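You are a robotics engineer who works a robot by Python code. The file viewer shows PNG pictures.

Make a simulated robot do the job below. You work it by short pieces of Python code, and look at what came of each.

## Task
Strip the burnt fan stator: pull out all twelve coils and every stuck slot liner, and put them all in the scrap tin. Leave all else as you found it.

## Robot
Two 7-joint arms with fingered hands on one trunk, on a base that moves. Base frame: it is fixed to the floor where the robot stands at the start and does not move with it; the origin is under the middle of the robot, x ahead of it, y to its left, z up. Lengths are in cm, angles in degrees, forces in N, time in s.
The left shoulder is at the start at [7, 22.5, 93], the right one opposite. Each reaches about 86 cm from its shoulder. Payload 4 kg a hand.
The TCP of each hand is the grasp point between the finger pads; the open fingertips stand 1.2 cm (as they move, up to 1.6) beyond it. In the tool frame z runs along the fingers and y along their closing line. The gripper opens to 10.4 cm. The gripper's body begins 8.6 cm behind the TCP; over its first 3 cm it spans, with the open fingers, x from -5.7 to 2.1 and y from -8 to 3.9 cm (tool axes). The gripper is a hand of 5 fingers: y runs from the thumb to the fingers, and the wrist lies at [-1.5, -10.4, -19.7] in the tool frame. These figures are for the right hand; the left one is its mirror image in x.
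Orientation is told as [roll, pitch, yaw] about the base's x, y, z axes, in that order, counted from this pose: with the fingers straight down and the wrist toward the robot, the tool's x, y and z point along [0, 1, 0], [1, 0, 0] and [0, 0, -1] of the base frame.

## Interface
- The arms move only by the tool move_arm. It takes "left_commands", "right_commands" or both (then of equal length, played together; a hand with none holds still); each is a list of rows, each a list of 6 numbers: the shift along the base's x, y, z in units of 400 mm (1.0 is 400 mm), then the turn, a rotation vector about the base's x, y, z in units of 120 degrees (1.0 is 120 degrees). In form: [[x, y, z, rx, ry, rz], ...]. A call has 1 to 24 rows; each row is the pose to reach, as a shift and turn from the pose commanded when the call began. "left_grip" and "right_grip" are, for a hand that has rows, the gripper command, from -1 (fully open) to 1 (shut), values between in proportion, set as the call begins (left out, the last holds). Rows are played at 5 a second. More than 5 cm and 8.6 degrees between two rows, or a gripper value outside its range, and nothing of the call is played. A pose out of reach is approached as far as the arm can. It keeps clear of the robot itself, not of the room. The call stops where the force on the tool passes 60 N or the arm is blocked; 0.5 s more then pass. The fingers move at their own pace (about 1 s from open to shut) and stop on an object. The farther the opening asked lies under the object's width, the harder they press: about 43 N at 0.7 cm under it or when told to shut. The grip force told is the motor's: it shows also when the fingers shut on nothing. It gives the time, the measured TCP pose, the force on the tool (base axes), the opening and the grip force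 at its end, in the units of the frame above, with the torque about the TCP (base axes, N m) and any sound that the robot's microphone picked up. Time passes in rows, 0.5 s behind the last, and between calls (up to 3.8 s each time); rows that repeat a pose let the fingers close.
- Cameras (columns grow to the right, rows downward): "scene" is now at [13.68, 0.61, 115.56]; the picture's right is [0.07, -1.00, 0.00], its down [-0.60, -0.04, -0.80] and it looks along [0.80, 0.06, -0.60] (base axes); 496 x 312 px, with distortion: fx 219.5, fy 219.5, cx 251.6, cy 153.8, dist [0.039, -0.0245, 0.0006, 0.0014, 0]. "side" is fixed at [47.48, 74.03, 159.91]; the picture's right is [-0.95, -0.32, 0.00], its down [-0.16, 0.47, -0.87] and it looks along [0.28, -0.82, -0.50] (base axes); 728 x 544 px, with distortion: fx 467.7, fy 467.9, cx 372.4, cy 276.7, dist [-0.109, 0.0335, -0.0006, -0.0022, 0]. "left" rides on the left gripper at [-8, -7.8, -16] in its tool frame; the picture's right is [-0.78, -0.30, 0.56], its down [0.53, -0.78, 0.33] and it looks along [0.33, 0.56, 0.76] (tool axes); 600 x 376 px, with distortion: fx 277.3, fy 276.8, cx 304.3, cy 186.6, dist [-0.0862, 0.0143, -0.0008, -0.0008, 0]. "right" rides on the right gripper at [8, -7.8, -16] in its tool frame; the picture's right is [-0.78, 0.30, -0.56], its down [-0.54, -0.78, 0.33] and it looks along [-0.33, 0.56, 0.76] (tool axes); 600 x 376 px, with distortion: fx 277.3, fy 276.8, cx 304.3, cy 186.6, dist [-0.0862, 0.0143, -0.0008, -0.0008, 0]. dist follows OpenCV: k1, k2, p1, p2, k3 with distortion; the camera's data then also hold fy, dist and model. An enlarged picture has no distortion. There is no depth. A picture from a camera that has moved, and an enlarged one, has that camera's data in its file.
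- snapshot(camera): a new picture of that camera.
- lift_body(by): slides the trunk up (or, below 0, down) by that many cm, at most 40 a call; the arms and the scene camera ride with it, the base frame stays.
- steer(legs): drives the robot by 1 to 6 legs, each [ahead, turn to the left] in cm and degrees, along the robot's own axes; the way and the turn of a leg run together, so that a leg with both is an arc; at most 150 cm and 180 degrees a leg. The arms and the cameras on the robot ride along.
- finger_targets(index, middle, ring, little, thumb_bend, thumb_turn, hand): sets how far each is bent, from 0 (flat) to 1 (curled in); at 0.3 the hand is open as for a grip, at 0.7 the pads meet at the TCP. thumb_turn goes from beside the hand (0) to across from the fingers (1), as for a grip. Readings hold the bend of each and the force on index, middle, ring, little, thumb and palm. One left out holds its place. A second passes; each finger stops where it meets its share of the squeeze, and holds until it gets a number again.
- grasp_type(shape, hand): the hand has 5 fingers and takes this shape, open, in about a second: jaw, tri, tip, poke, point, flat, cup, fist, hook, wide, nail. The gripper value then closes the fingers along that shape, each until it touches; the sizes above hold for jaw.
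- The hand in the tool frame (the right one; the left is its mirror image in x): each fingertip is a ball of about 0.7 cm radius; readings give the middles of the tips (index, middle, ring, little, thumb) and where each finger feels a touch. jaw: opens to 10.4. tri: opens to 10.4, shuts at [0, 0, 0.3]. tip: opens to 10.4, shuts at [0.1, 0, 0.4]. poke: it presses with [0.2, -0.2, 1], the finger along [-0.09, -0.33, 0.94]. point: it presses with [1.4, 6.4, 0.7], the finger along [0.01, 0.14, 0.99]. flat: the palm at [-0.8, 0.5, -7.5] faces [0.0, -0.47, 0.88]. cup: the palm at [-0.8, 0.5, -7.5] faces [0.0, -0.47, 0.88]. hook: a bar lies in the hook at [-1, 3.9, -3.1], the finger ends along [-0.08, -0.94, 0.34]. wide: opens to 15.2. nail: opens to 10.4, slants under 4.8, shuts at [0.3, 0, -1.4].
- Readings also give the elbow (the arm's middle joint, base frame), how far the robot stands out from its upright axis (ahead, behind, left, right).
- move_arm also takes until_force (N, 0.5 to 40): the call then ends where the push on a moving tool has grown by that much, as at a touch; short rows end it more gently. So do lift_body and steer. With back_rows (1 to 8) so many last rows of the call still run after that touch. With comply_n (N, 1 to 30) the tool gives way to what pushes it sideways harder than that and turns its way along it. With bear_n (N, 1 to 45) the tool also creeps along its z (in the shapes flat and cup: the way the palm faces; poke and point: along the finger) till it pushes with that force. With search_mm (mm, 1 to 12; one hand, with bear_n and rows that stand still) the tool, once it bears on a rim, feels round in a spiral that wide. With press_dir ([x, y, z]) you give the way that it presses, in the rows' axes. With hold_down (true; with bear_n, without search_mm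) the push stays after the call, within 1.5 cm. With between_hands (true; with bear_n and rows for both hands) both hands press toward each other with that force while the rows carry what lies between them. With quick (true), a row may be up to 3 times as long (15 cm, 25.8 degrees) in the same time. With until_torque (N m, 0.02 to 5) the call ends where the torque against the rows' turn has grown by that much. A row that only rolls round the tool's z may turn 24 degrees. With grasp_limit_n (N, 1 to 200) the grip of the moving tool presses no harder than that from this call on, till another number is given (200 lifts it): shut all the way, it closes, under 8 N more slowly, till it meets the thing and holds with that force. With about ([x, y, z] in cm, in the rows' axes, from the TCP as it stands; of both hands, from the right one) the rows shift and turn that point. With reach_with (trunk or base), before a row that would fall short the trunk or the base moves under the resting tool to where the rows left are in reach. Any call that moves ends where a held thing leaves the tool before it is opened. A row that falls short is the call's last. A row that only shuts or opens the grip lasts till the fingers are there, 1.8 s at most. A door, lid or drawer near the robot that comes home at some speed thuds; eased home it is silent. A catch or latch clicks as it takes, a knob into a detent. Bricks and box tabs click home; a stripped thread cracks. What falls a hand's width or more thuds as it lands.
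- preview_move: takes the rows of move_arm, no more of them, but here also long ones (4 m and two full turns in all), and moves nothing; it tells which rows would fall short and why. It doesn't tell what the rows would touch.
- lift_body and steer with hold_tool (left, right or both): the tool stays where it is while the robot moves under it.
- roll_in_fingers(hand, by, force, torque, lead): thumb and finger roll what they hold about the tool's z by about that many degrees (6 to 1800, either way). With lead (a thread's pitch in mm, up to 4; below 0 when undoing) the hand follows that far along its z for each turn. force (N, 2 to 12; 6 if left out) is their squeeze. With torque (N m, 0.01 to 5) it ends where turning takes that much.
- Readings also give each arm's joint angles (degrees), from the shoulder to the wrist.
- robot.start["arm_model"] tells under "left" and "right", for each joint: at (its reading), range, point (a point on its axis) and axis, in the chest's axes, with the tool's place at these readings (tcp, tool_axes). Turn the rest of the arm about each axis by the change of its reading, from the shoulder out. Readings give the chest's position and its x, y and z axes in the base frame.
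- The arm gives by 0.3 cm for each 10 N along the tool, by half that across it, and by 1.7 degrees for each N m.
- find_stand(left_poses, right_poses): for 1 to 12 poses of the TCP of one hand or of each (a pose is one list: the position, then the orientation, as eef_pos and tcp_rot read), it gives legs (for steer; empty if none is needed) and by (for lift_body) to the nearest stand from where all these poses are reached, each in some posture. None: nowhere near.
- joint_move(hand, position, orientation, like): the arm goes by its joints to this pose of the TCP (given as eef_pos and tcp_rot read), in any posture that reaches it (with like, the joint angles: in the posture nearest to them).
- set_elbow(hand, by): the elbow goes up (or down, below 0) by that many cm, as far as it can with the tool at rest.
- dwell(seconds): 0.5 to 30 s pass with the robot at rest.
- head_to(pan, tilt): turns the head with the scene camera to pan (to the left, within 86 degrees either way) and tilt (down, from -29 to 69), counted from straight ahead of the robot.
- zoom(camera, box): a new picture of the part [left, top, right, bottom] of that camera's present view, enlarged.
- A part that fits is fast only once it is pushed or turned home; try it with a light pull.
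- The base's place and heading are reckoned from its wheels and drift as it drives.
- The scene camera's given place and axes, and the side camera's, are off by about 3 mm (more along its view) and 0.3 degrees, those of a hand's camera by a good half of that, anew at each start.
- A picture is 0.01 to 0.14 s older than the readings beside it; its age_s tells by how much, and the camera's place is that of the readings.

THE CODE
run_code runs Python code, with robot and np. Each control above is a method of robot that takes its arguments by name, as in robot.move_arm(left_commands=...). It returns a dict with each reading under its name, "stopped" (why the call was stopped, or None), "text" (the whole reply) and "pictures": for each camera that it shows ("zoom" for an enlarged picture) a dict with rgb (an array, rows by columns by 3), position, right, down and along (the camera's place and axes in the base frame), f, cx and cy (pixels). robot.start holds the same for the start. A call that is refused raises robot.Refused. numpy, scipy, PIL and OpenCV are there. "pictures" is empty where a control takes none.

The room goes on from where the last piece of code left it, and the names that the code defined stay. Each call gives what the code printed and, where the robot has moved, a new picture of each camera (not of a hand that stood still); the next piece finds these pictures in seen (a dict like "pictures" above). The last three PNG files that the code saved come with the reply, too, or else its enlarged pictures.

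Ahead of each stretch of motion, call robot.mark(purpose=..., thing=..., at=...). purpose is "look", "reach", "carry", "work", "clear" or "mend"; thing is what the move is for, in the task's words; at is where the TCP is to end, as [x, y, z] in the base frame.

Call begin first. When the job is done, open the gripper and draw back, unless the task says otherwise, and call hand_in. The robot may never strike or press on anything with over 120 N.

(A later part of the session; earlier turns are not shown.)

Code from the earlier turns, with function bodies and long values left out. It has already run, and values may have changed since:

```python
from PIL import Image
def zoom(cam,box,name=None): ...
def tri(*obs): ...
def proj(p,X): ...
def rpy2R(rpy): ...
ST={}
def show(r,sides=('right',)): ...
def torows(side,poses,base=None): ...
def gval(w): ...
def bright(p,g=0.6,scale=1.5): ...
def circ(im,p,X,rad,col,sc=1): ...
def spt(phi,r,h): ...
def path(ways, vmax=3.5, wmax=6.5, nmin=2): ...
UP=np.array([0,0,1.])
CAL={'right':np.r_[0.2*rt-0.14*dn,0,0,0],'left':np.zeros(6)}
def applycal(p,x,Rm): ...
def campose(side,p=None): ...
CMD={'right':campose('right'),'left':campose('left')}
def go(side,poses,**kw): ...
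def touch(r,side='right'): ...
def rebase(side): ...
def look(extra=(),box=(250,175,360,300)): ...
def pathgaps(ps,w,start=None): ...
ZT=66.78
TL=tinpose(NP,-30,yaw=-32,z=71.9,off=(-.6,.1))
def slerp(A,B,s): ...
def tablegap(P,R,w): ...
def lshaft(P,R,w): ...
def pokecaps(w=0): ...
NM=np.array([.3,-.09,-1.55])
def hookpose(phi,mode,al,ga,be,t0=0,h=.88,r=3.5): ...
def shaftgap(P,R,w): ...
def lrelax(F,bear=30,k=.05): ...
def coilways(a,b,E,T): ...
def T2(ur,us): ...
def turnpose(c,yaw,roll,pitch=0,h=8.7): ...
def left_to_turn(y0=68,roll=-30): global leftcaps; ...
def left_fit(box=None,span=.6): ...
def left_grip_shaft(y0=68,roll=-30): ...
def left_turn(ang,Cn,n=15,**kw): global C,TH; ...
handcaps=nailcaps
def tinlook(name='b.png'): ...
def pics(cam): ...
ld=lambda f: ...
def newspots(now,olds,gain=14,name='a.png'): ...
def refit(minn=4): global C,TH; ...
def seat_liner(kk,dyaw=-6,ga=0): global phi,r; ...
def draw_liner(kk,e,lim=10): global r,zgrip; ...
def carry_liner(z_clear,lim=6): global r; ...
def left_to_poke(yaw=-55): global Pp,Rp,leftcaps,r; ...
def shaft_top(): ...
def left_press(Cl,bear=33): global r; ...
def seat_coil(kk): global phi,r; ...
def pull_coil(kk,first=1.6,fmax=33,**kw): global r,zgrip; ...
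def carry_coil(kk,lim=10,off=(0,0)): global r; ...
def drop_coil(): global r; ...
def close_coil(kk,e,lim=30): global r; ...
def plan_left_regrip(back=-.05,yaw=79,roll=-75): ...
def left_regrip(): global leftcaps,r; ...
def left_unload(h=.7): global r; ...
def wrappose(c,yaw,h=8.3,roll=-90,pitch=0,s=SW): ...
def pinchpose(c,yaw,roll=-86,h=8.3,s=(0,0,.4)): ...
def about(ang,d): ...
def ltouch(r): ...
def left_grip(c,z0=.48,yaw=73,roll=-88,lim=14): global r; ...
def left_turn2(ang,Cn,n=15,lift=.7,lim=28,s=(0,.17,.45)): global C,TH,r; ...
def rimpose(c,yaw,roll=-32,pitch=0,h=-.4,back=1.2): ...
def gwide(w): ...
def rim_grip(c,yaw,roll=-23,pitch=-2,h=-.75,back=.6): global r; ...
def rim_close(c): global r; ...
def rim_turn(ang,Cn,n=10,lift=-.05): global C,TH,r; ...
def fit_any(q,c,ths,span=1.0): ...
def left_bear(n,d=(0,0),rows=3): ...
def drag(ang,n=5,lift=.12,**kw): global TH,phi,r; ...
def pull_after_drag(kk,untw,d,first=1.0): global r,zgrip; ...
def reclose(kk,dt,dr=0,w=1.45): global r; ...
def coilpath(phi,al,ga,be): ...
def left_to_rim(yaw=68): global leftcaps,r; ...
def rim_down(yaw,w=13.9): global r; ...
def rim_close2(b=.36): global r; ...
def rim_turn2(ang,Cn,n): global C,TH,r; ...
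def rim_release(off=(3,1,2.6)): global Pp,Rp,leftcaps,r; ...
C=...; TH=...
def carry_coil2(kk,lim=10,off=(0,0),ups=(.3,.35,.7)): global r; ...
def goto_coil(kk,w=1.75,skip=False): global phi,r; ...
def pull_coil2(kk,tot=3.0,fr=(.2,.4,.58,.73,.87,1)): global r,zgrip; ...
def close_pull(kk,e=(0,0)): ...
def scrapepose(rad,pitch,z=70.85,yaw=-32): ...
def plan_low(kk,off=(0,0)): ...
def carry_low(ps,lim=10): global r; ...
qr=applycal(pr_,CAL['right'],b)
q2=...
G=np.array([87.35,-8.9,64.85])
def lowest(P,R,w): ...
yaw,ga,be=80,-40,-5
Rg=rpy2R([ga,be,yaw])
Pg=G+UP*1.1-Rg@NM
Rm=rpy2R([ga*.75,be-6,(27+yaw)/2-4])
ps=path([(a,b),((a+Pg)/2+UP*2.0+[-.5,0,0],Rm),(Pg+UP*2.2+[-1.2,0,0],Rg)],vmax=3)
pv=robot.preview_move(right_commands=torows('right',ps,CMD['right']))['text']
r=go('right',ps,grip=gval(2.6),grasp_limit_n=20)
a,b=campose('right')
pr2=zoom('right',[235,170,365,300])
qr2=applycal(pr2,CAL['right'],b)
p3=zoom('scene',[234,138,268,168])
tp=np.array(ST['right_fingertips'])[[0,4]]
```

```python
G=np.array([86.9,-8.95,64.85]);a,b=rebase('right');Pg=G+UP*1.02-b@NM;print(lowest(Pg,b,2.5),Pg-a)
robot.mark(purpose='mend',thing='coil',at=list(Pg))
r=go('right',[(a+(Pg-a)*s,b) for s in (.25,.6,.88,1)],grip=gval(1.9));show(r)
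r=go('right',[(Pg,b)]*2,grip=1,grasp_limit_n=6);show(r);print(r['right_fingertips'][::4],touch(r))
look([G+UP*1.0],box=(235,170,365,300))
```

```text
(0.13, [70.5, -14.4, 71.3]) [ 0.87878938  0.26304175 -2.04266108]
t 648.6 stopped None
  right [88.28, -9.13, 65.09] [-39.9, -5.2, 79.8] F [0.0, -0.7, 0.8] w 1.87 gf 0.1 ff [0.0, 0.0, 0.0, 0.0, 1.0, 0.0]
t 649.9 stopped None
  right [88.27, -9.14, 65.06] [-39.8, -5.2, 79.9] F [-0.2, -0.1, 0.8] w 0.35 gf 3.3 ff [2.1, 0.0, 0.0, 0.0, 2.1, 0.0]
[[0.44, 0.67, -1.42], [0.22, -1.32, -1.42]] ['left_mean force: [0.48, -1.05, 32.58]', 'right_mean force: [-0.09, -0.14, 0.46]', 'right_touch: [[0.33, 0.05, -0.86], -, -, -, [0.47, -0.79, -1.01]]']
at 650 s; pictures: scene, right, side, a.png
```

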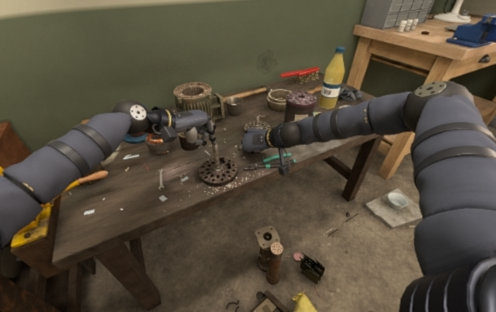

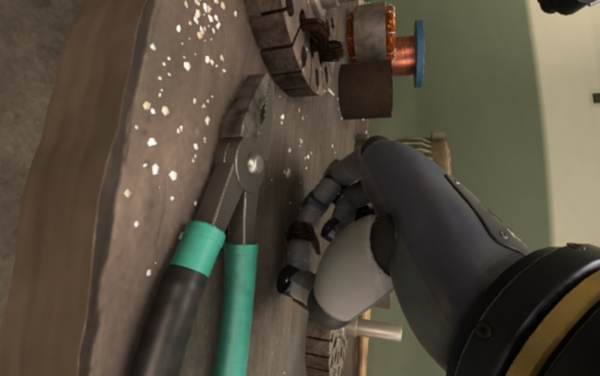

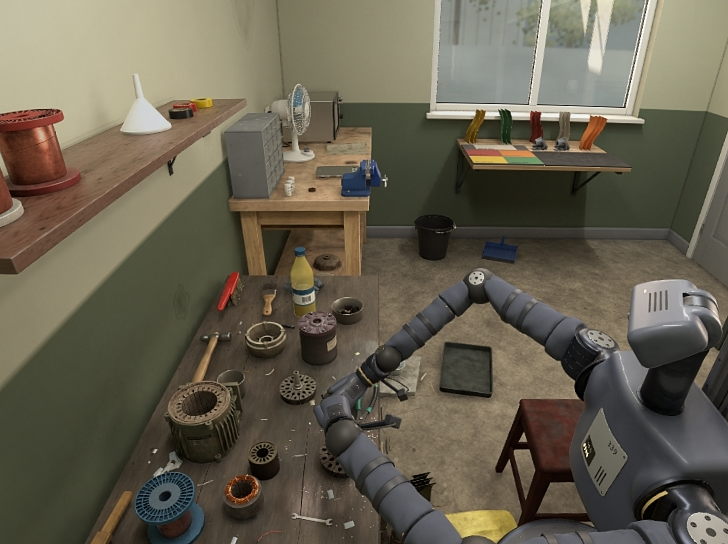

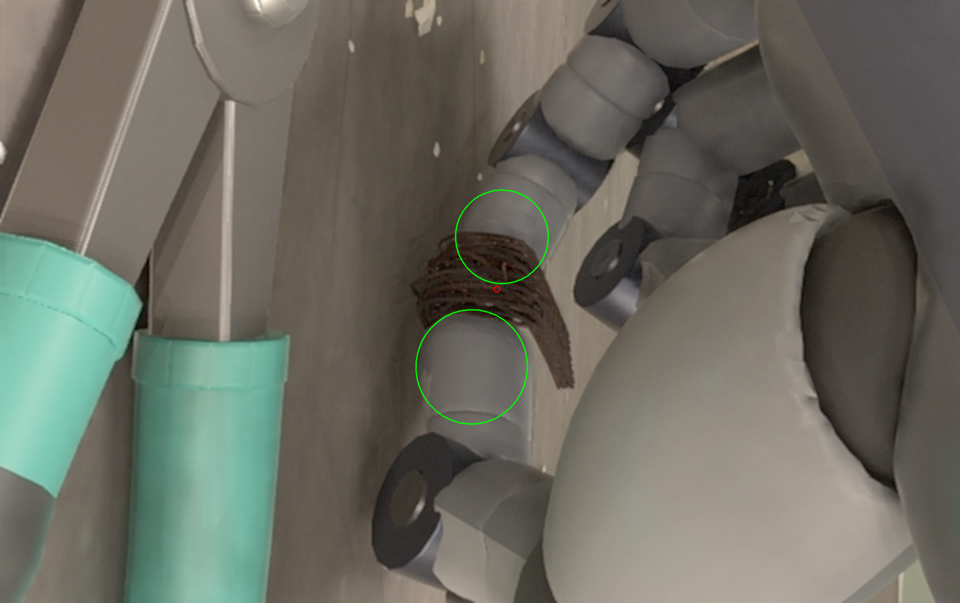

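```python
a,b=CMD['right']
robot.mark(purpose='carry',thing='coil',at=list(TL[0]))
r=go('right',[(a+UP*s,b) for s in (0,0,.4,1.0,1.8,2.6)],grip=1,grasp_limit_n=7);show(r);print(r['right_fingertips'][::4],touch(r))
look(box=(235,170,365,300))
```

```text
t 651.6 stopped None
  right [88.34, -9.21, 67.71] [-39.9, -5.2, 79.9] F [-0.6, 0.5, 0.5] w 0.22 gf 6.2 ff [4.9, 0.1, 0.0, 0.0, 4.7, 0.1]
[[0.42, 0.59, -1.27], [0.35, -1.19, -1.47]] ['right_touch: [[0.33, 0.12, -0.77], -, -, -, [0.51, -0.75, -0.74]]']
at 652 s; pictures: scene, right, side, a.png
```

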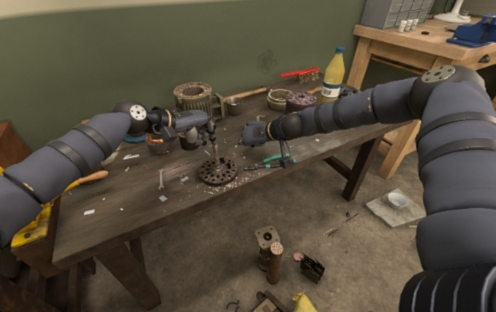

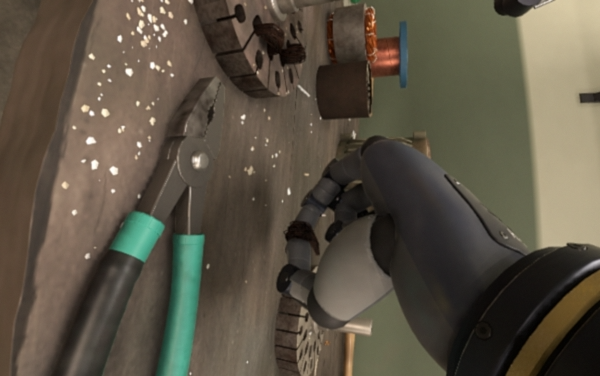

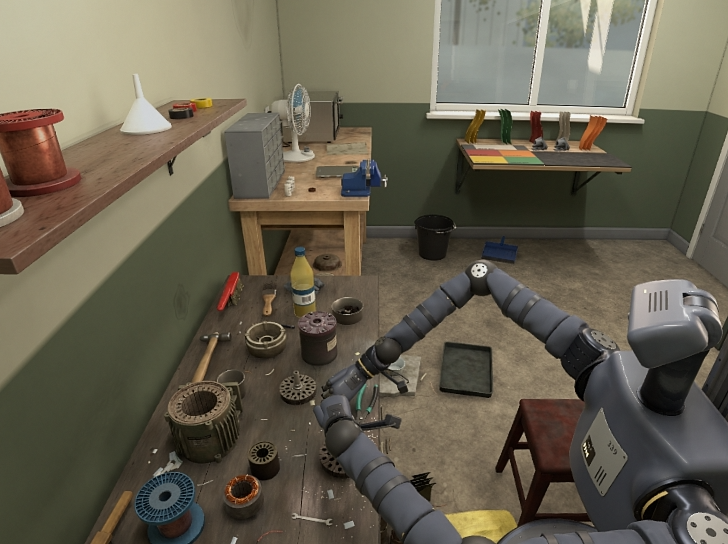

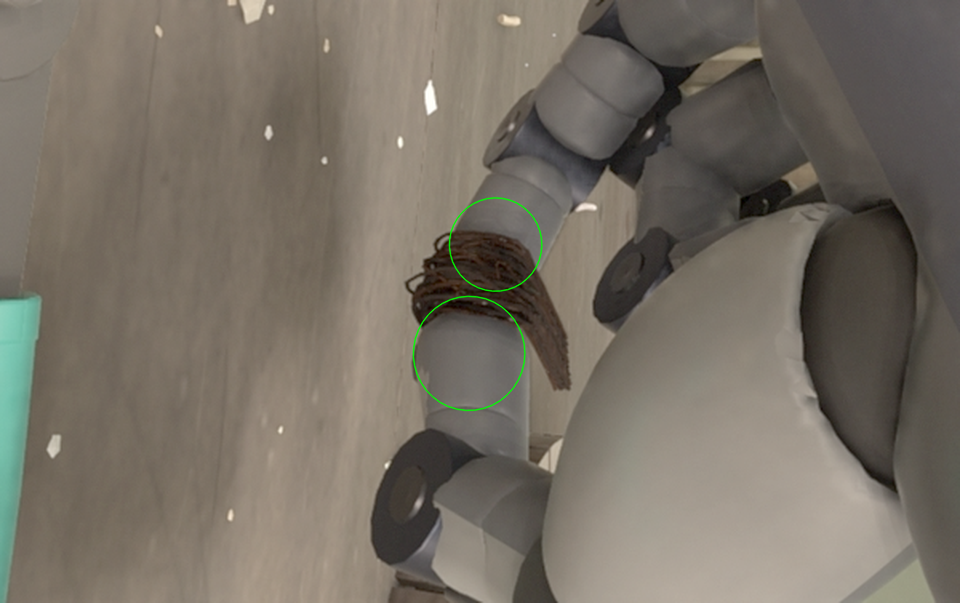

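```python
a,b=CMD['right'];T=(TL[0]+[.4,0,.3],TL[1])
ways=[(a,b),(np.array([87.,-17,70.]),slerp(b,T[1],.27)),(np.array([88,-28,71.]),slerp(b,T[1],.55)),(np.array([92,-42,73.3]),slerp(b,T[1],.82)),(TL[0]+[-4.2,4.2,3.8],slerp(b,T[1],.93)),(TL[0]+[-1,.9,2.2],T[1]),T]
ps=path(ways,vmax=3.6);g=pathgaps(ps,.5);print(len(ps),g)
pv=robot.preview_move(right_commands=torows('right',ps[:24],CMD['right']))['text'];print(pv[:200])
if len(ps)<=24 and pv.startswith('every') and min(g.values())>.5:
    ok=carry_low(ps,lim=7);print(ok)
    if ok: drop_coil()
    else: tinlook('a.png')
```

```text
19 {'motor': 2.5, 'bottle': 8.6, 'st2': 5.8, 'tin': 1.6, 'table': 1.6, 'shaft': 8.3, 'left': 8.6}
right hand would fall short: row 12, 13 (row 12: joint 5 at its end (1 is at the shoulder); short by 1.4 cm and 3.0 degrees; another posture of the arm reaches the last pose; with reach_with the robot
at 652 s; pictures: scene, side
```

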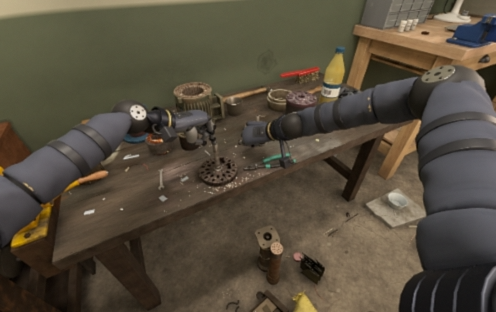

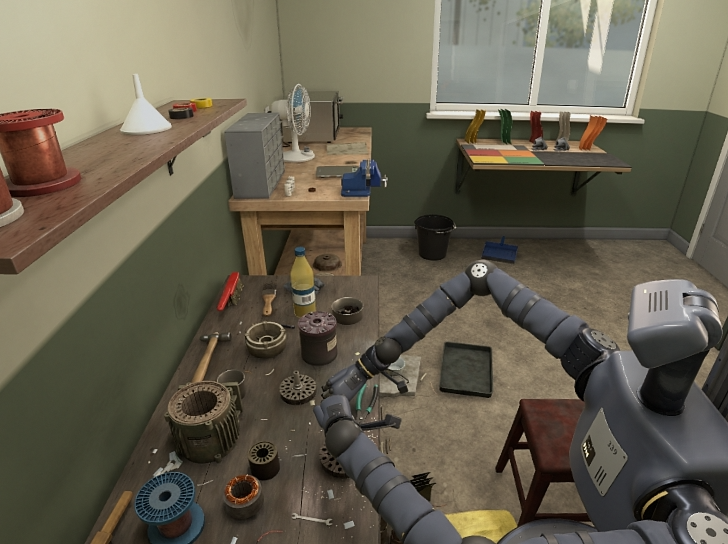

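```python
done=False
for mids in ([(-25,-4,48),(-8,-13,10),(-2,-24,-20)],[(-22,-2,45),(-4,-10,8),(0,-23,-20)],[(-20,0,40),(0,-8,5),(2,-22,-22)]):
    ways=[(a,b),(np.array([86.,-15,70.]),rpy2R(mids[0])),(np.array([87,-27,71.]),rpy2R(mids[1])),(np.array([92,-42,73.3]),rpy2R(mids[2])),(TL[0]+[-4.2,4.2,3.8],slerp(rpy2R(mids[2]),T[1],.6)),(TL[0]+[-1,.9,2.2],T[1]),T]
    ps=path(ways,vmax=3.6,wmax=7);g=pathgaps(ps,.5);print(len(ps),g)
    pv=robot.preview_move(right_commands=torows('right',ps[:24],CMD['right']))['text'];print(pv[:150])
    if len(ps)<=24 and pv.startswith('every') and min(g.values())>.5:
        ok=carry_low(ps,lim=7);print(ok);done=True
        if ok: drop_coil()
        else: tinlook('a.png')
        break
```

```text
24 {'motor': 2.0, 'bottle': 8.6, 'st2': 5.3, 'tin': 1.6, 'table': 1.6, 'shaft': 8.0, 'left': 8.4}
every row is in reach
right fingertips at the last pose, as now bent (base frame): [[100.3, -54.0, 73.2], [97.1, -53.4, 76.5], [95.8, -54.7, 77.1], [9
t 657.1 stopped None
  right [99.93, -54.39, 71.79] [0.4, -30.2, -31.9] F [0.3, -0.6, -0.4] w 0.22 gf 7.1 ff [5.4, 0.1, 0.0, 0.0, 5.1, 0.0]
['right_touch: [[0.31, 0.1, -0.77], -, -, -, [0.58, -0.85, -0.78]]'] [[0.42, 0.59, -1.27], [0.35, -1.19, -1.47]]
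True
t 658.6 stopped None
  right [99.93, -54.41, 71.81] [0.3, -30.3, -32.0] F [0.2, 1.2, 0.3] w 2.06 gf 0.1 ff [0.0, 0.0, 0.0, 0.0, 0.1, 0.0]
['left_mean force: [0.06, -0.88, 32.61]', 'right_mean force: [-0.13, 0.03, -0.06]']
at 659 s; pictures: scene, right, side, a.png, b.png
```

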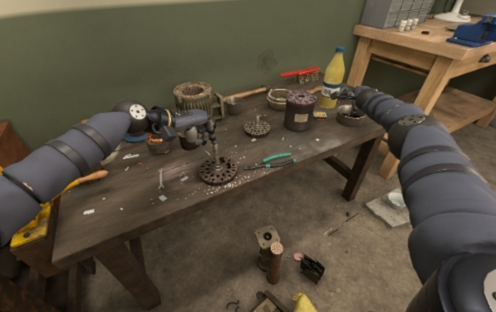

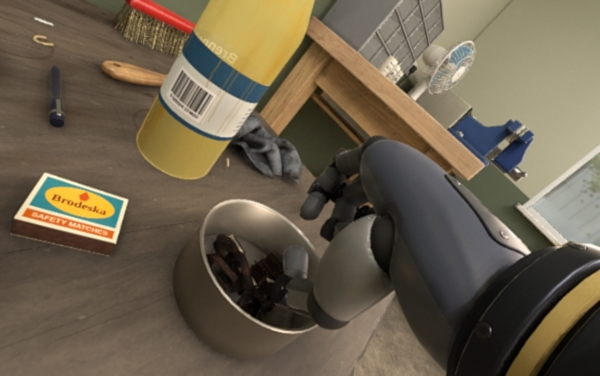

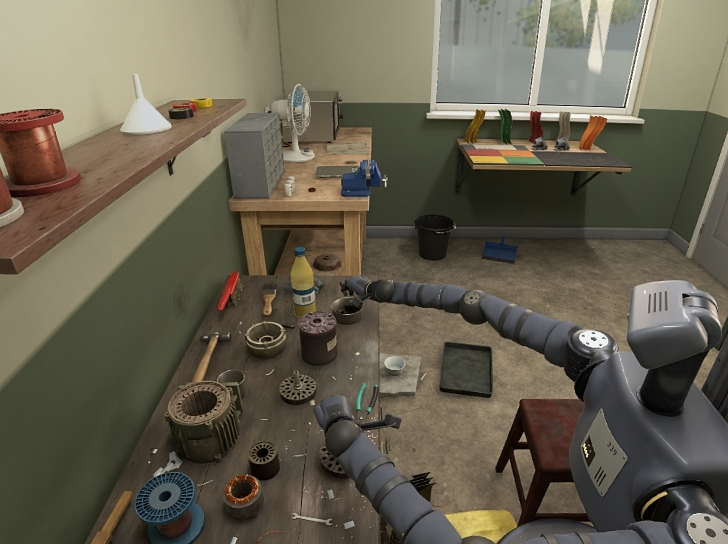

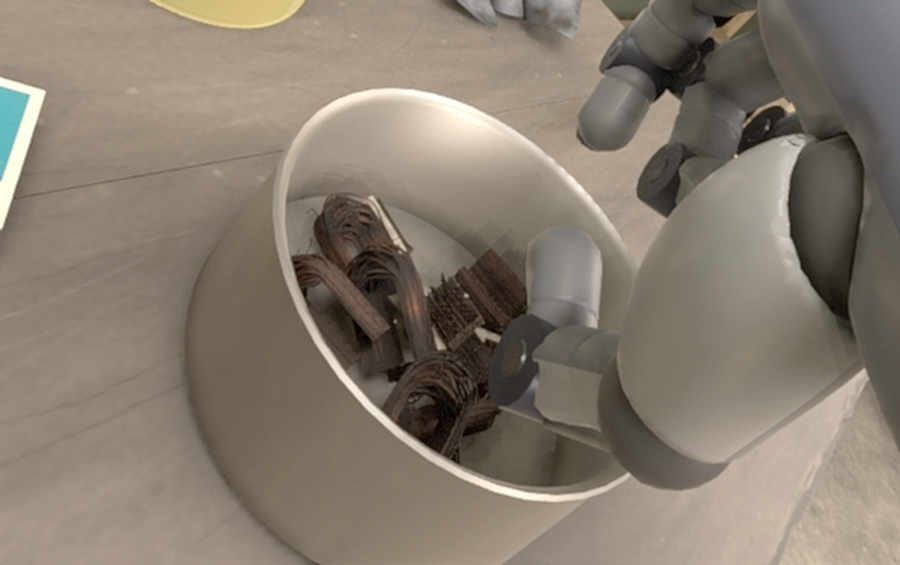

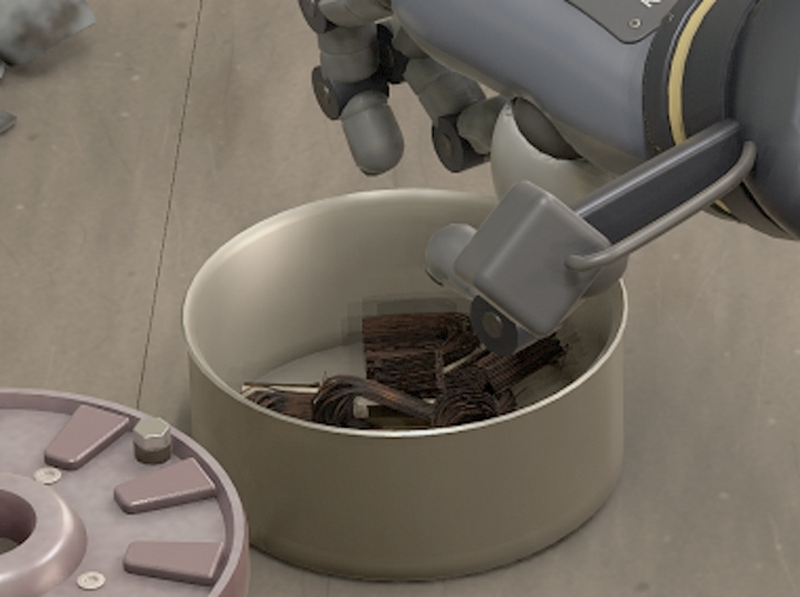

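```python
print(C,TH)
p0=robot.snapshot(camera='scene')['pictures']['scene'];u=proj(p0,spt(0,0,1))[0]
bright(zoom('scene',[int(u[0]-24),int(u[1]-16),int(u[0]+26),int(u[1]+18)]),g=.5,scale=2).save('b.png')
```

```text
[78.915  3.681] -260.914
at 659 s; pictures: b.png
```

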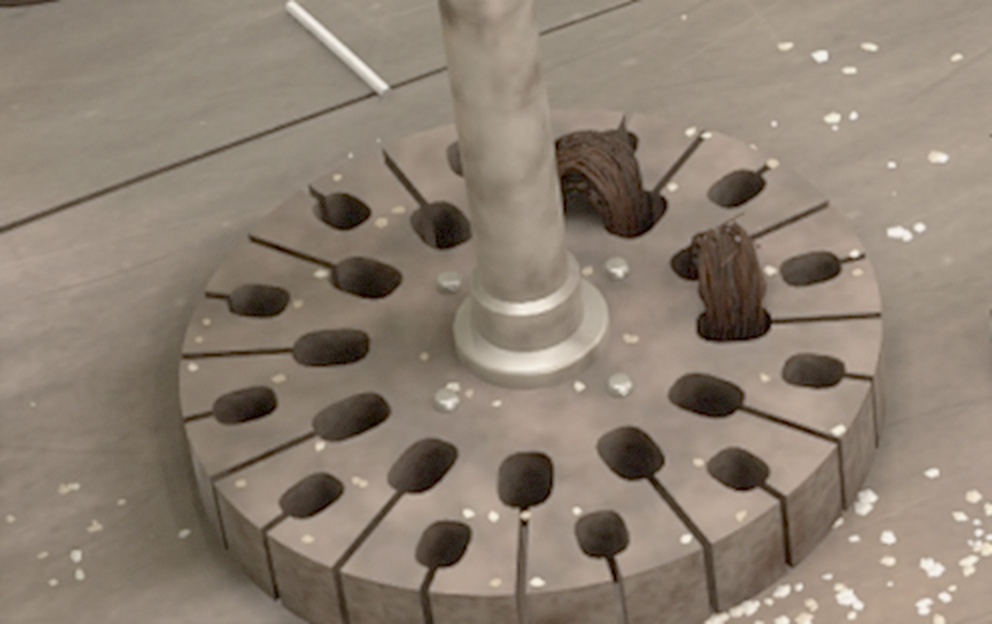

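```python
fl=left_to_rim(yaw=64)
print(fl)
```

```text
18 [0.94, 1.06, 1.04, 1.02, 1.16, 1.46, 1.71, 1.73, 1.62, 1.64, 1.71, 1.78, 1.84, 1.86, 1.75, 1.58, 1.41, 1.27]
every row is in reach
None
663.5 [75.93, 5.18, 71.37] [75.96  5.16 71.15] [-0.4, 0.5, 0.4] [0.0, 0.0, 0.0, 0.0, 0.0, 0.0] 0.1 [[-0.51, 8.1, -1.23], [1.1, 7.88, -1.08], [0.07, -8.12, -1.16]]
[-25.5, 0.7, 63.3] [83.3, -11.0, -90.3, 69.2, 40.5, -93.1, 134.5] [0.15, 0.19, 0.2, 0.12, 0.0, 1.0] [0.0, 0.0, 0.0, 0.1, 0.0, 0.0]
(array([  78.751,    3.269, -275.93 ]), 11, 0.002)
(array([  78.751,    3.269, -275.93 ]), 11, 0.002)
at 664 s; pictures: scene, right, left, side, a.png
```

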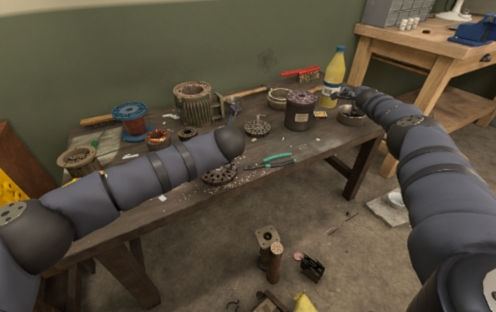

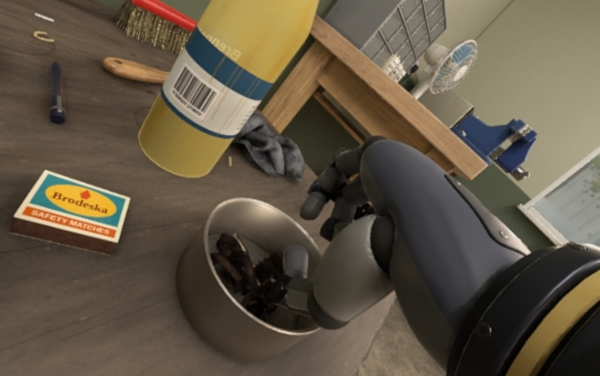

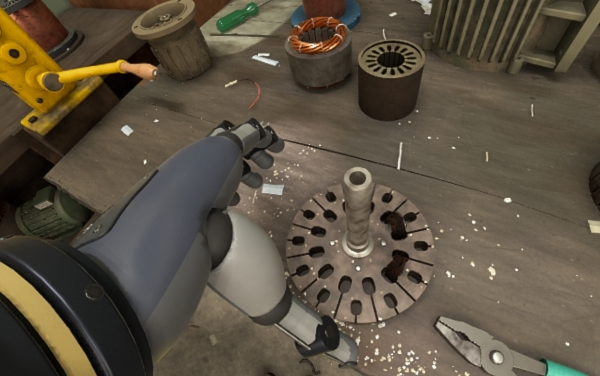

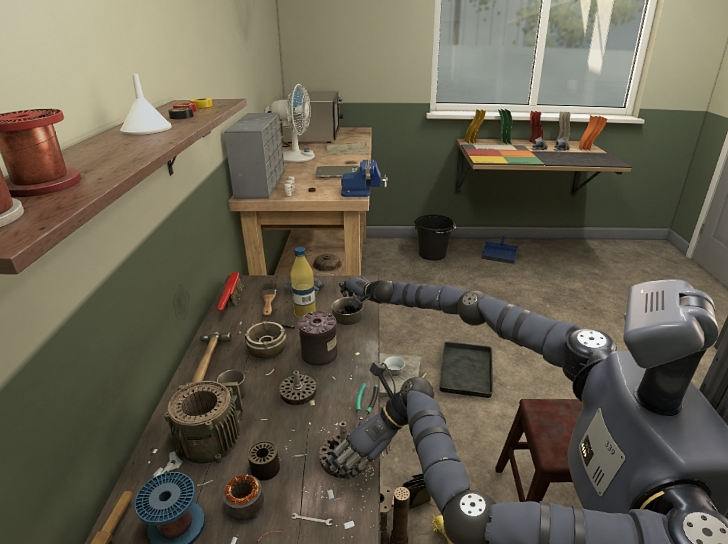

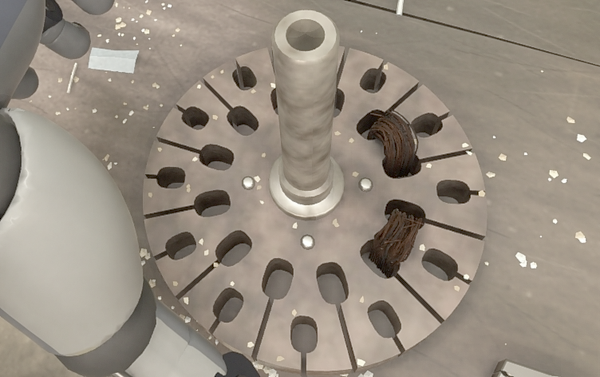

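```python
C=fl[0][:2].copy();TH=fl[0][2]+15
ok=rim_down(63.5);print(ok)
if ok:
    fl=rim_close2()
```

```text
6 [4.16, 3.15, 2.05, 1.41, 1.19, 1.14] thumb [75.1 -3.5 66.8]
665.2 [79.0, 3.16, 66.41] [78.78  3.19 66.28] [0.3, 1.0, 0.4] [0.0, 0.1, 0.0, 0.0, 0.0, 0.1] 0.1 [[-0.64, 7.58, -0.93], [1.04, 7.61, -0.72], [-0.05, -7.84, -0.88]]
[[3.55, 6.62, 2.64], [2.29, 7.29, 1.73], [0.88, 8.07, 1.37], [-1.57, 8.81, 2.56], [-3.76, -6.96, 2.15]] [0.2, 0.2, 0.18, 0.07, 0.0, 1.0]
True
666.5 [78.95, 3.37, 66.5] [78.93  3.42 66.43] ['left_mean force: [0.11, -0.43, 1.76]'] [8.8, 8.1, 0.0, 0.0, 15.6, 0.0] 16.1 [[-0.63, 6.41, 0.0], [1.08, 6.51, 0.1], [1.92, -6.34, -0.43]]
[0.28, 0.27, 0.18, 0.07, 0.0, 1.0] ['left_mean force: [0.11, -0.43, 1.76]', 'left_touch: [[-0.56, 5.94, 0.22], [1.0, 6.01, 0.23], -, -, [1.71, -5.73, -1.0]]', 'right_mean force: [0.04, 0.09, 0.07]']
[[3.51, 5.64, 2.01], [2.22, 6.41, 1.18], [1.0, 8.31, 1.61], [-1.46, 9.03, 2.79], [-4.34, -4.68, 0.98]]
(array([  78.683,    3.311, -277.395]), 9, 0.002)
at 666 s; pictures: scene, left, side, a.png
```

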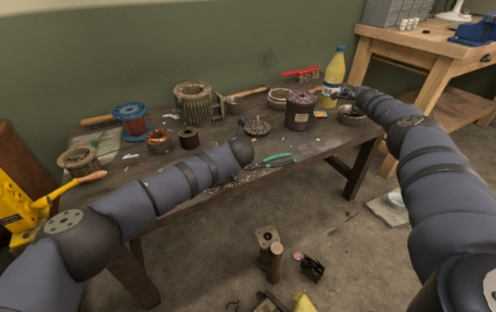

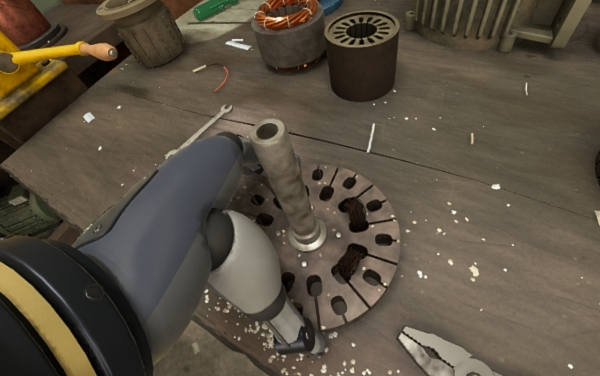

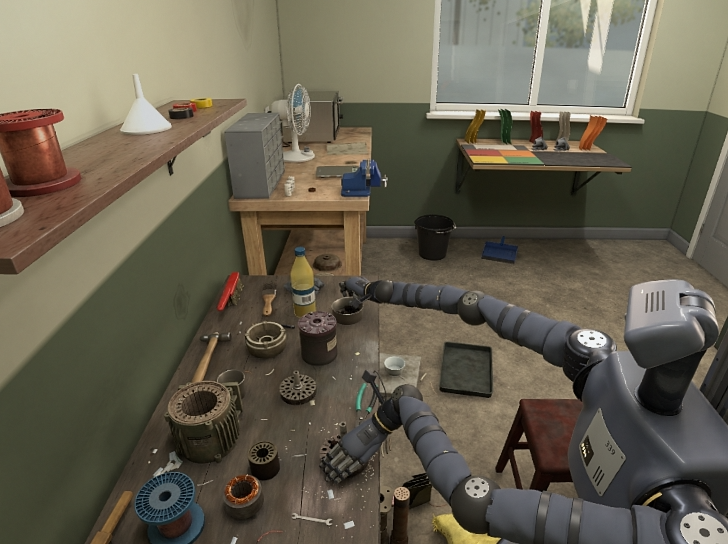

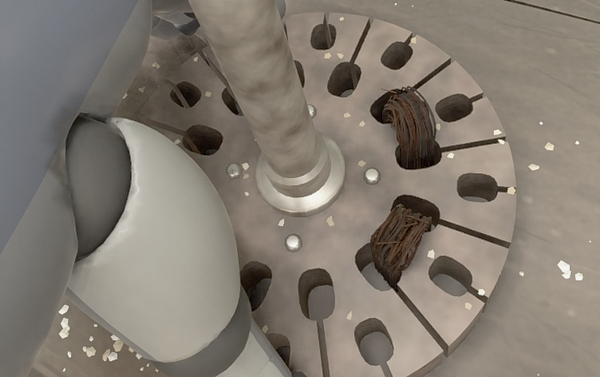

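```python
C=fl[0][:2].copy();TH=fl[0][2]+15
f=rim_turn2(-92,[78.8,3.9],16);print(C,TH,TH+540,TH+600)
```

```text
670.1 [79.02, 3.77, 66.71] [79.09  3.97 66.65] [3.6, 2.6, 4.9] [9.9, 11.2, 0.1, 0.0, 12.0, 0.0] 16.9 [[-0.8, 6.19, 0.09], [1.39, 6.55, 0.13], [1.75, -6.19, -0.29]]
None [-25.7, -2.1, -27.3] [-0.33, -0.35, 0.44] ['left_touch: [[-0.67, 6.17, 0.45], [1.25, 6.18, 0.14], -, -, [1.55, -5.6, -0.72]]']
(array([  79.198,    4.016, -364.58 ]), 7, 0.002) turned -87.2
[[5.02, -3.57, 2.3], [6.28, -2.02, 1.33], [8.03, -1.04, 1.93], [8.79, 1.41, 3.1], [-4.79, 4.31, 1.07]]
[79.198  4.016] -349.58 190.42000000000002 250.42000000000002
at 670 s; pictures: scene, left, side, a.png
```

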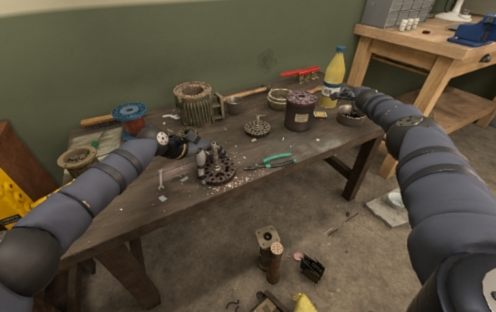

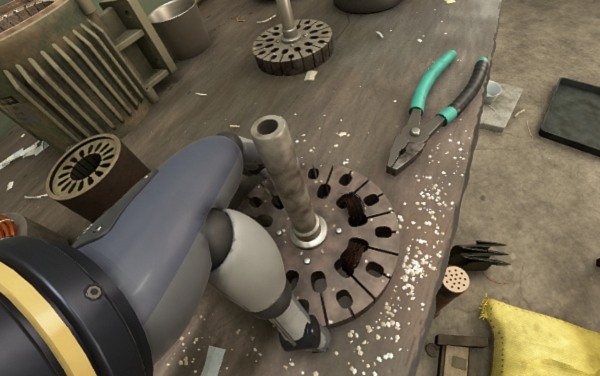

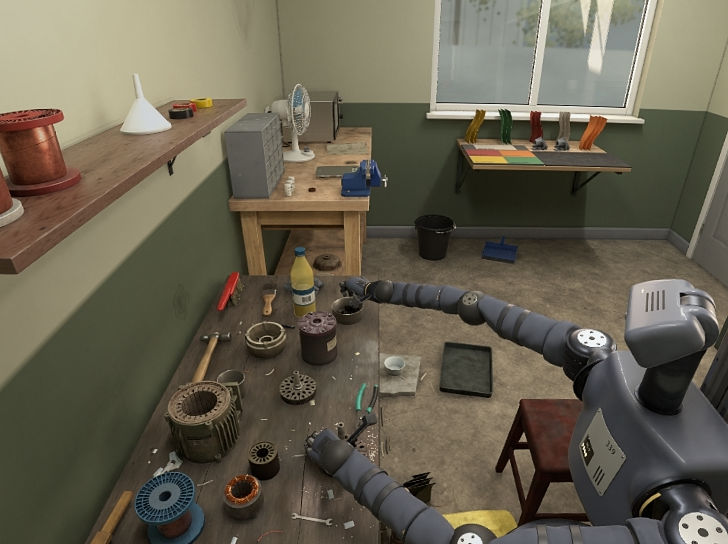

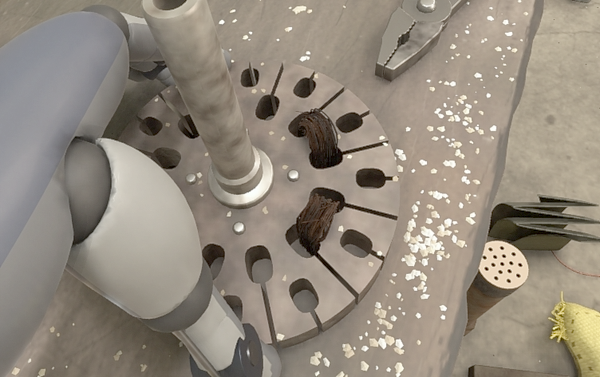

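```python
f=rim_turn2(-4.5,[78.85,3.7],2);print(C,TH,TH+540,TH+600)
```

```text
670.8 [78.77, 3.77, 66.73] [78.76  3.76 66.71] [5.5, 3.5, 6.2] [10.4, 11.7, 0.0, 0.0, 11.3, 0.0] 16.4 [[-0.81, 6.1, 0.05], [1.57, 6.72, 0.0], [1.66, -6.08, -0.33]]
None [-25.8, -2.2, -31.8] [-0.35, -0.33, 0.33] ['left_touch: [[-0.49, 6.03, 0.5], [1.3, 6.23, 0.11], -, -, [1.42, -5.52, -0.61]]']
(array([  78.999,    3.787, -369.033]), 7, 0.002) turned -4.5
[[4.52, -3.88, 2.39], [6.22, -2.39, 1.43], [7.87, -1.48, 1.97], [8.74, 0.73, 3.16], [-4.52, 4.57, 1.21]]
[78.999  3.787] -354.033 185.96699999999998 245.96699999999998
at 671 s; pictures: scene, left, side, a.png
```

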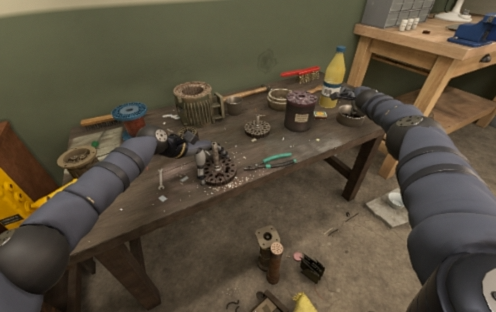

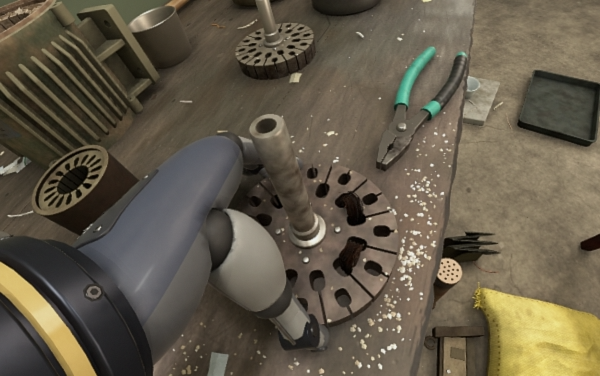

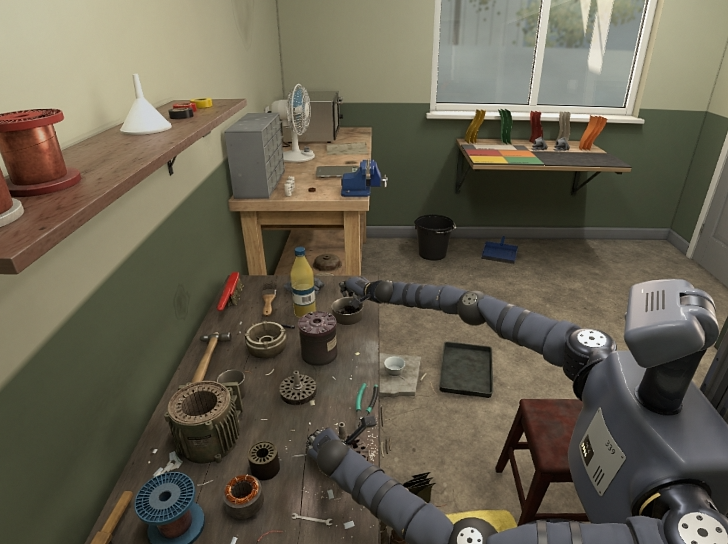

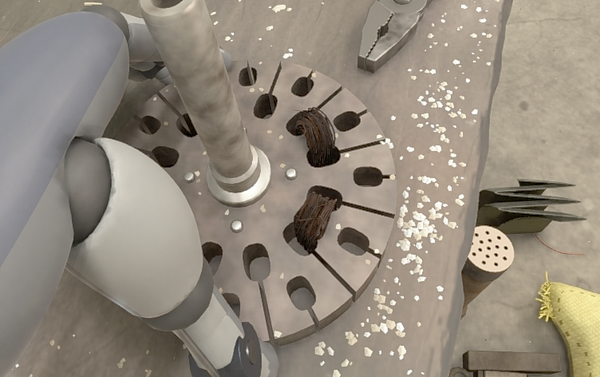

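```python
ok=rim_release(off=(0,0,2.2));print(ok)
if ok: fl=shaft_top()
```

```text
10 [1.02, 1.02, 1.36, 2.22, 3.47, 3.69, 4.01, 5.34, 5.73, 5.35]
674.1 [78.58, 3.71, 79.59] [78.84  3.81 79.41] [0.2, -0.6, 0.4] [0.1, 0.0, 0.0, 0.0, 0.1, 0.0] 0.1 [[-0.57, 7.83, -0.94], [1.11, 7.83, -0.92], [-0.04, -7.94, -1.05]]
675.7 [78.57, 3.74, 79.61] [78.82  3.83 79.43] [0.8, 0.1, -0.6] [0.1, 0.0, 0.0, 0.0, 0.0, 0.1] 0.1 [[-0.26, 0.61, 0.56], [0.87, -0.37, -4.49], [-1.08, 0.0, -3.85]]
[86.1, 1.9, -78.3, 55.0, 107.6, -48.1, -27.8]
True
(array([  79.21 ,    3.859, -369.166]), 12, 0.004)
at 676 s; pictures: scene, left, side, a.png
```

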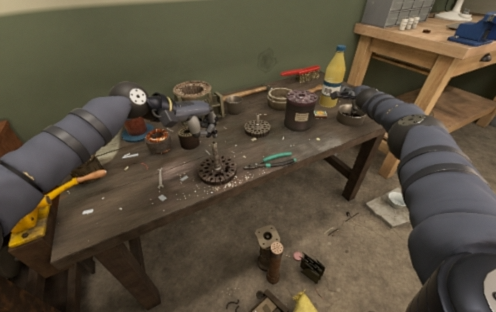

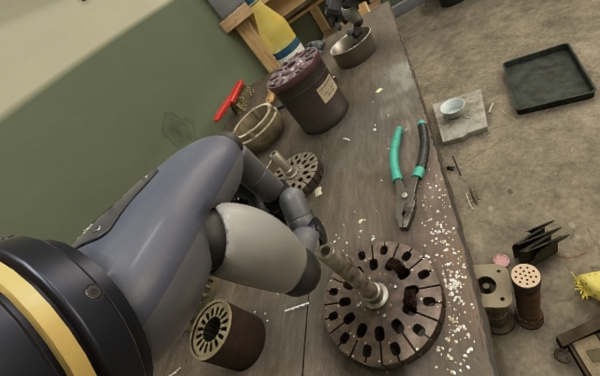

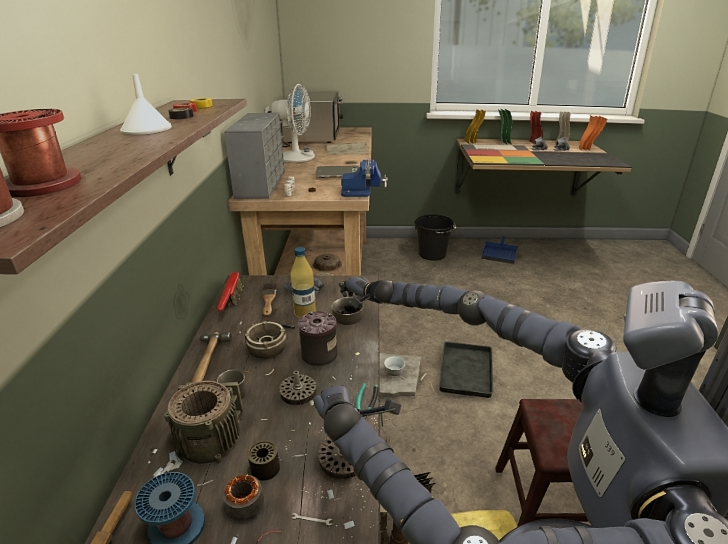

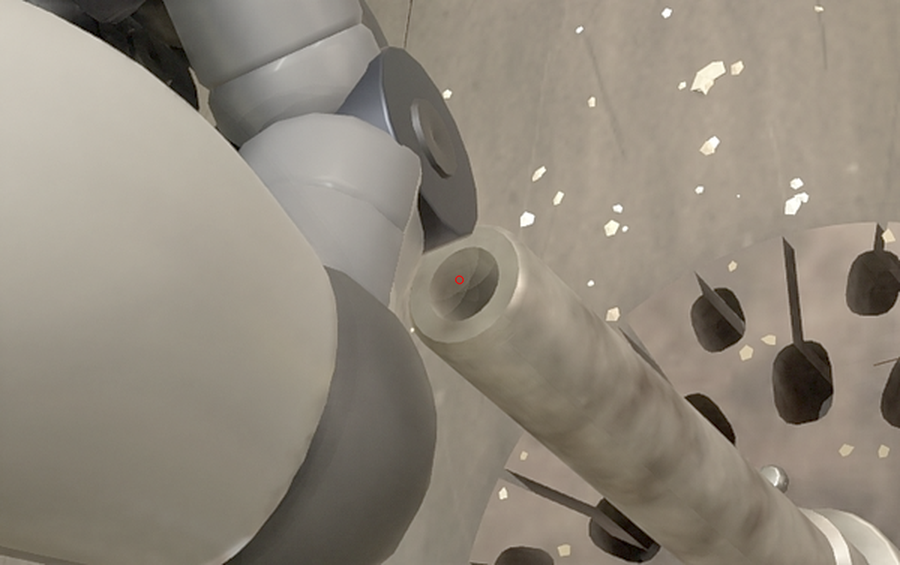

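```python
C=fl[0][:2].copy();TH=fl[0][2]+15
left_press(fl[0][:2]+[-.02,-.05]);print(C,TH)
```

```text
tip err [ 0.15 -0.15 -0.09]
678.6 [78.96, 4.1, 77.62] [79.02  4.22 77.51] ['left_mean force: [-1.82, 3.12, 24.48]'] [33.5, 0.0, 0.0, 0.1, 0.0, 0.0] 0.0 [[-0.22, -0.08, 0.3], [0.87, -0.39, -4.72], [-0.61, -0.29, -4.04]]
[-2.8, 4.0, 33.3] ['left_touch: [[-0.3, 0.17, 1.02], -, -, -, -]']
tip-C [-0.35683095  0.25026877]
[79.21   3.859] -354.166
at 679 s; pictures: scene, right, left, side
```

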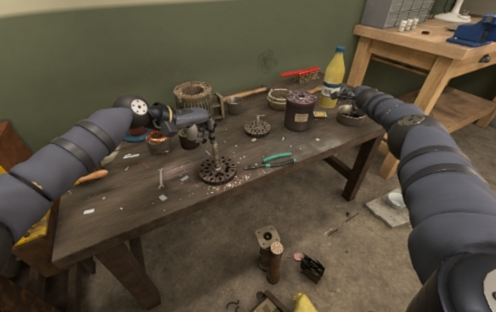

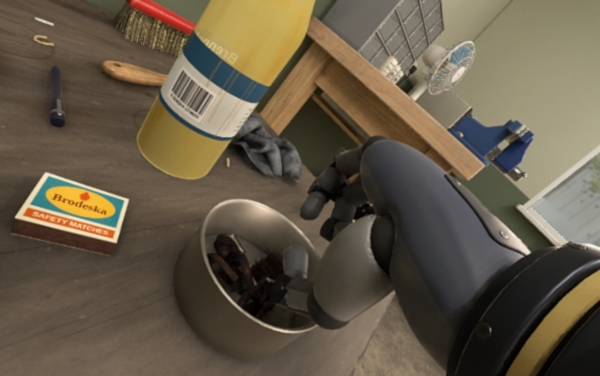

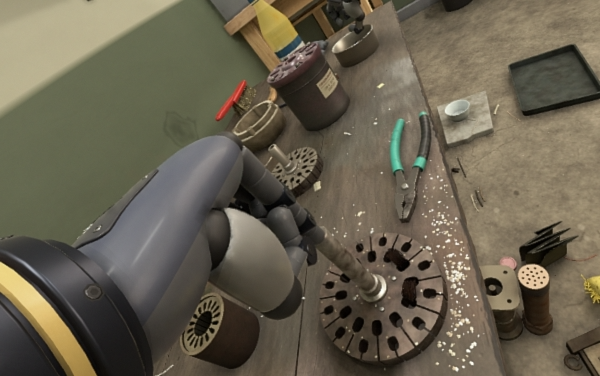

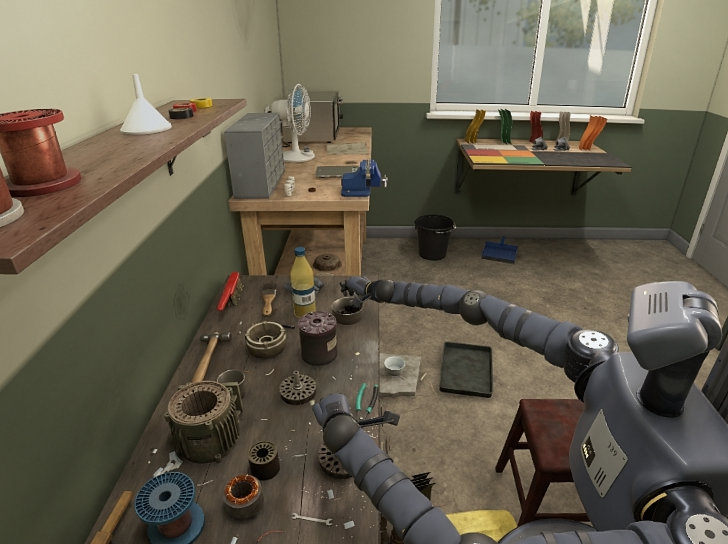

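```python
fl,q=left_fit();print(fl);al,bl=campose('left')
print('touch',(al+bl@np.array([-0.3,0.17,1.02])).round(2),'tip',(al+bl@np.array(ST['left_fingertips'][0])).round(2))
X=np.r_[fl[0][:2],ZT+10.05];u=proj(robot.snapshot(camera='left')['pictures']['left'],X)[0]
q=applycal(zoom('left',[int(u[0]-35),int(u[1]-35),int(u[0]+35),int(u[1]+25)]),CAL['left'],bl);im=np.array(bright(q,scale=1.3));circ(im,q,X,.04,(255,0,0),1.3);Image.fromarray(im).save('a.png')
p0=robot.snapshot(camera='scene')['pictures']['scene'];u=proj(p0,X)[0]
bright(zoom('scene',[int(u[0]-12),int(u[1]-10),int(u[0]+12),int(u[1]+8)]),g=.5,scale=1.6).save('b.png')
```

```text
(array([  79.062,    3.881, -369.082]), 12, 0.004)
touch [78.99  3.59 76.63] tip [78.83  4.06 77.22]
at 679 s; pictures: a.png, b.png
```

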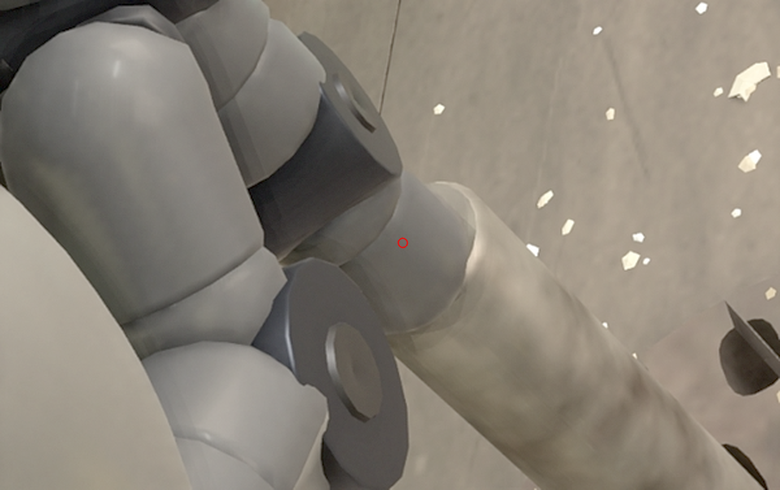

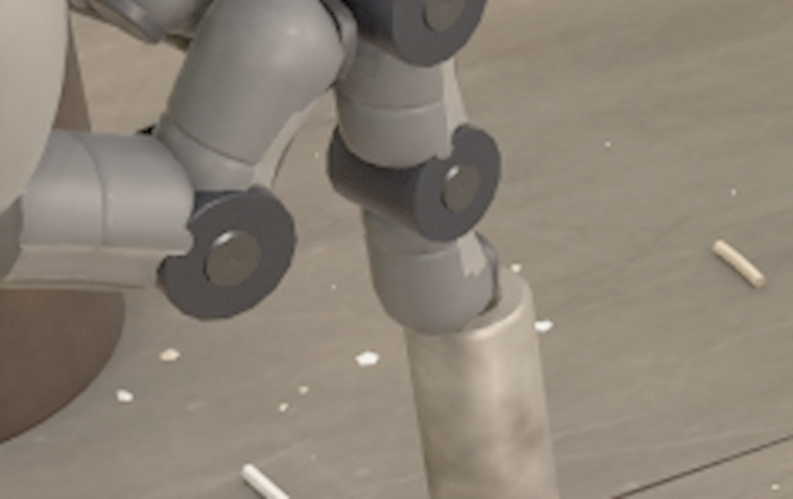

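```python
C=fl[0][:2].copy();TH=fl[0][2]+15;CMD['left']=campose('left');rebase('right')
AL=28;T0=-.08;kk=600
ok=goto_coil(kk);print(ok,C,TH+kk)
```

```text
17 {'motor': 5.3, 'bottle': 9.0, 'st2': 7.9, 'tin': 1.6, 'table': 2.0, 'shaft': 0.1, 'left': 0.9}
(array([  79.054,    3.797, -369.142]), 8, 0.006)
t 683.4 tcp [77.96, 0.59, 67.7] F(r,t,z) [-0.1, 0.6, 0.0] w 1.65 gf 0.1 ff [0.1, 0.0] tips [[2.01, 0.92, 2.42], [4.85, -0.49, 2.29]] touch None [] 
left [-5.8, 5.7, 31.3] [-0.27, -0.08, 0.33]
True [79.054  3.797] 245.858
at 683 s; pictures: scene, right, side, 2506_zoom.png
```

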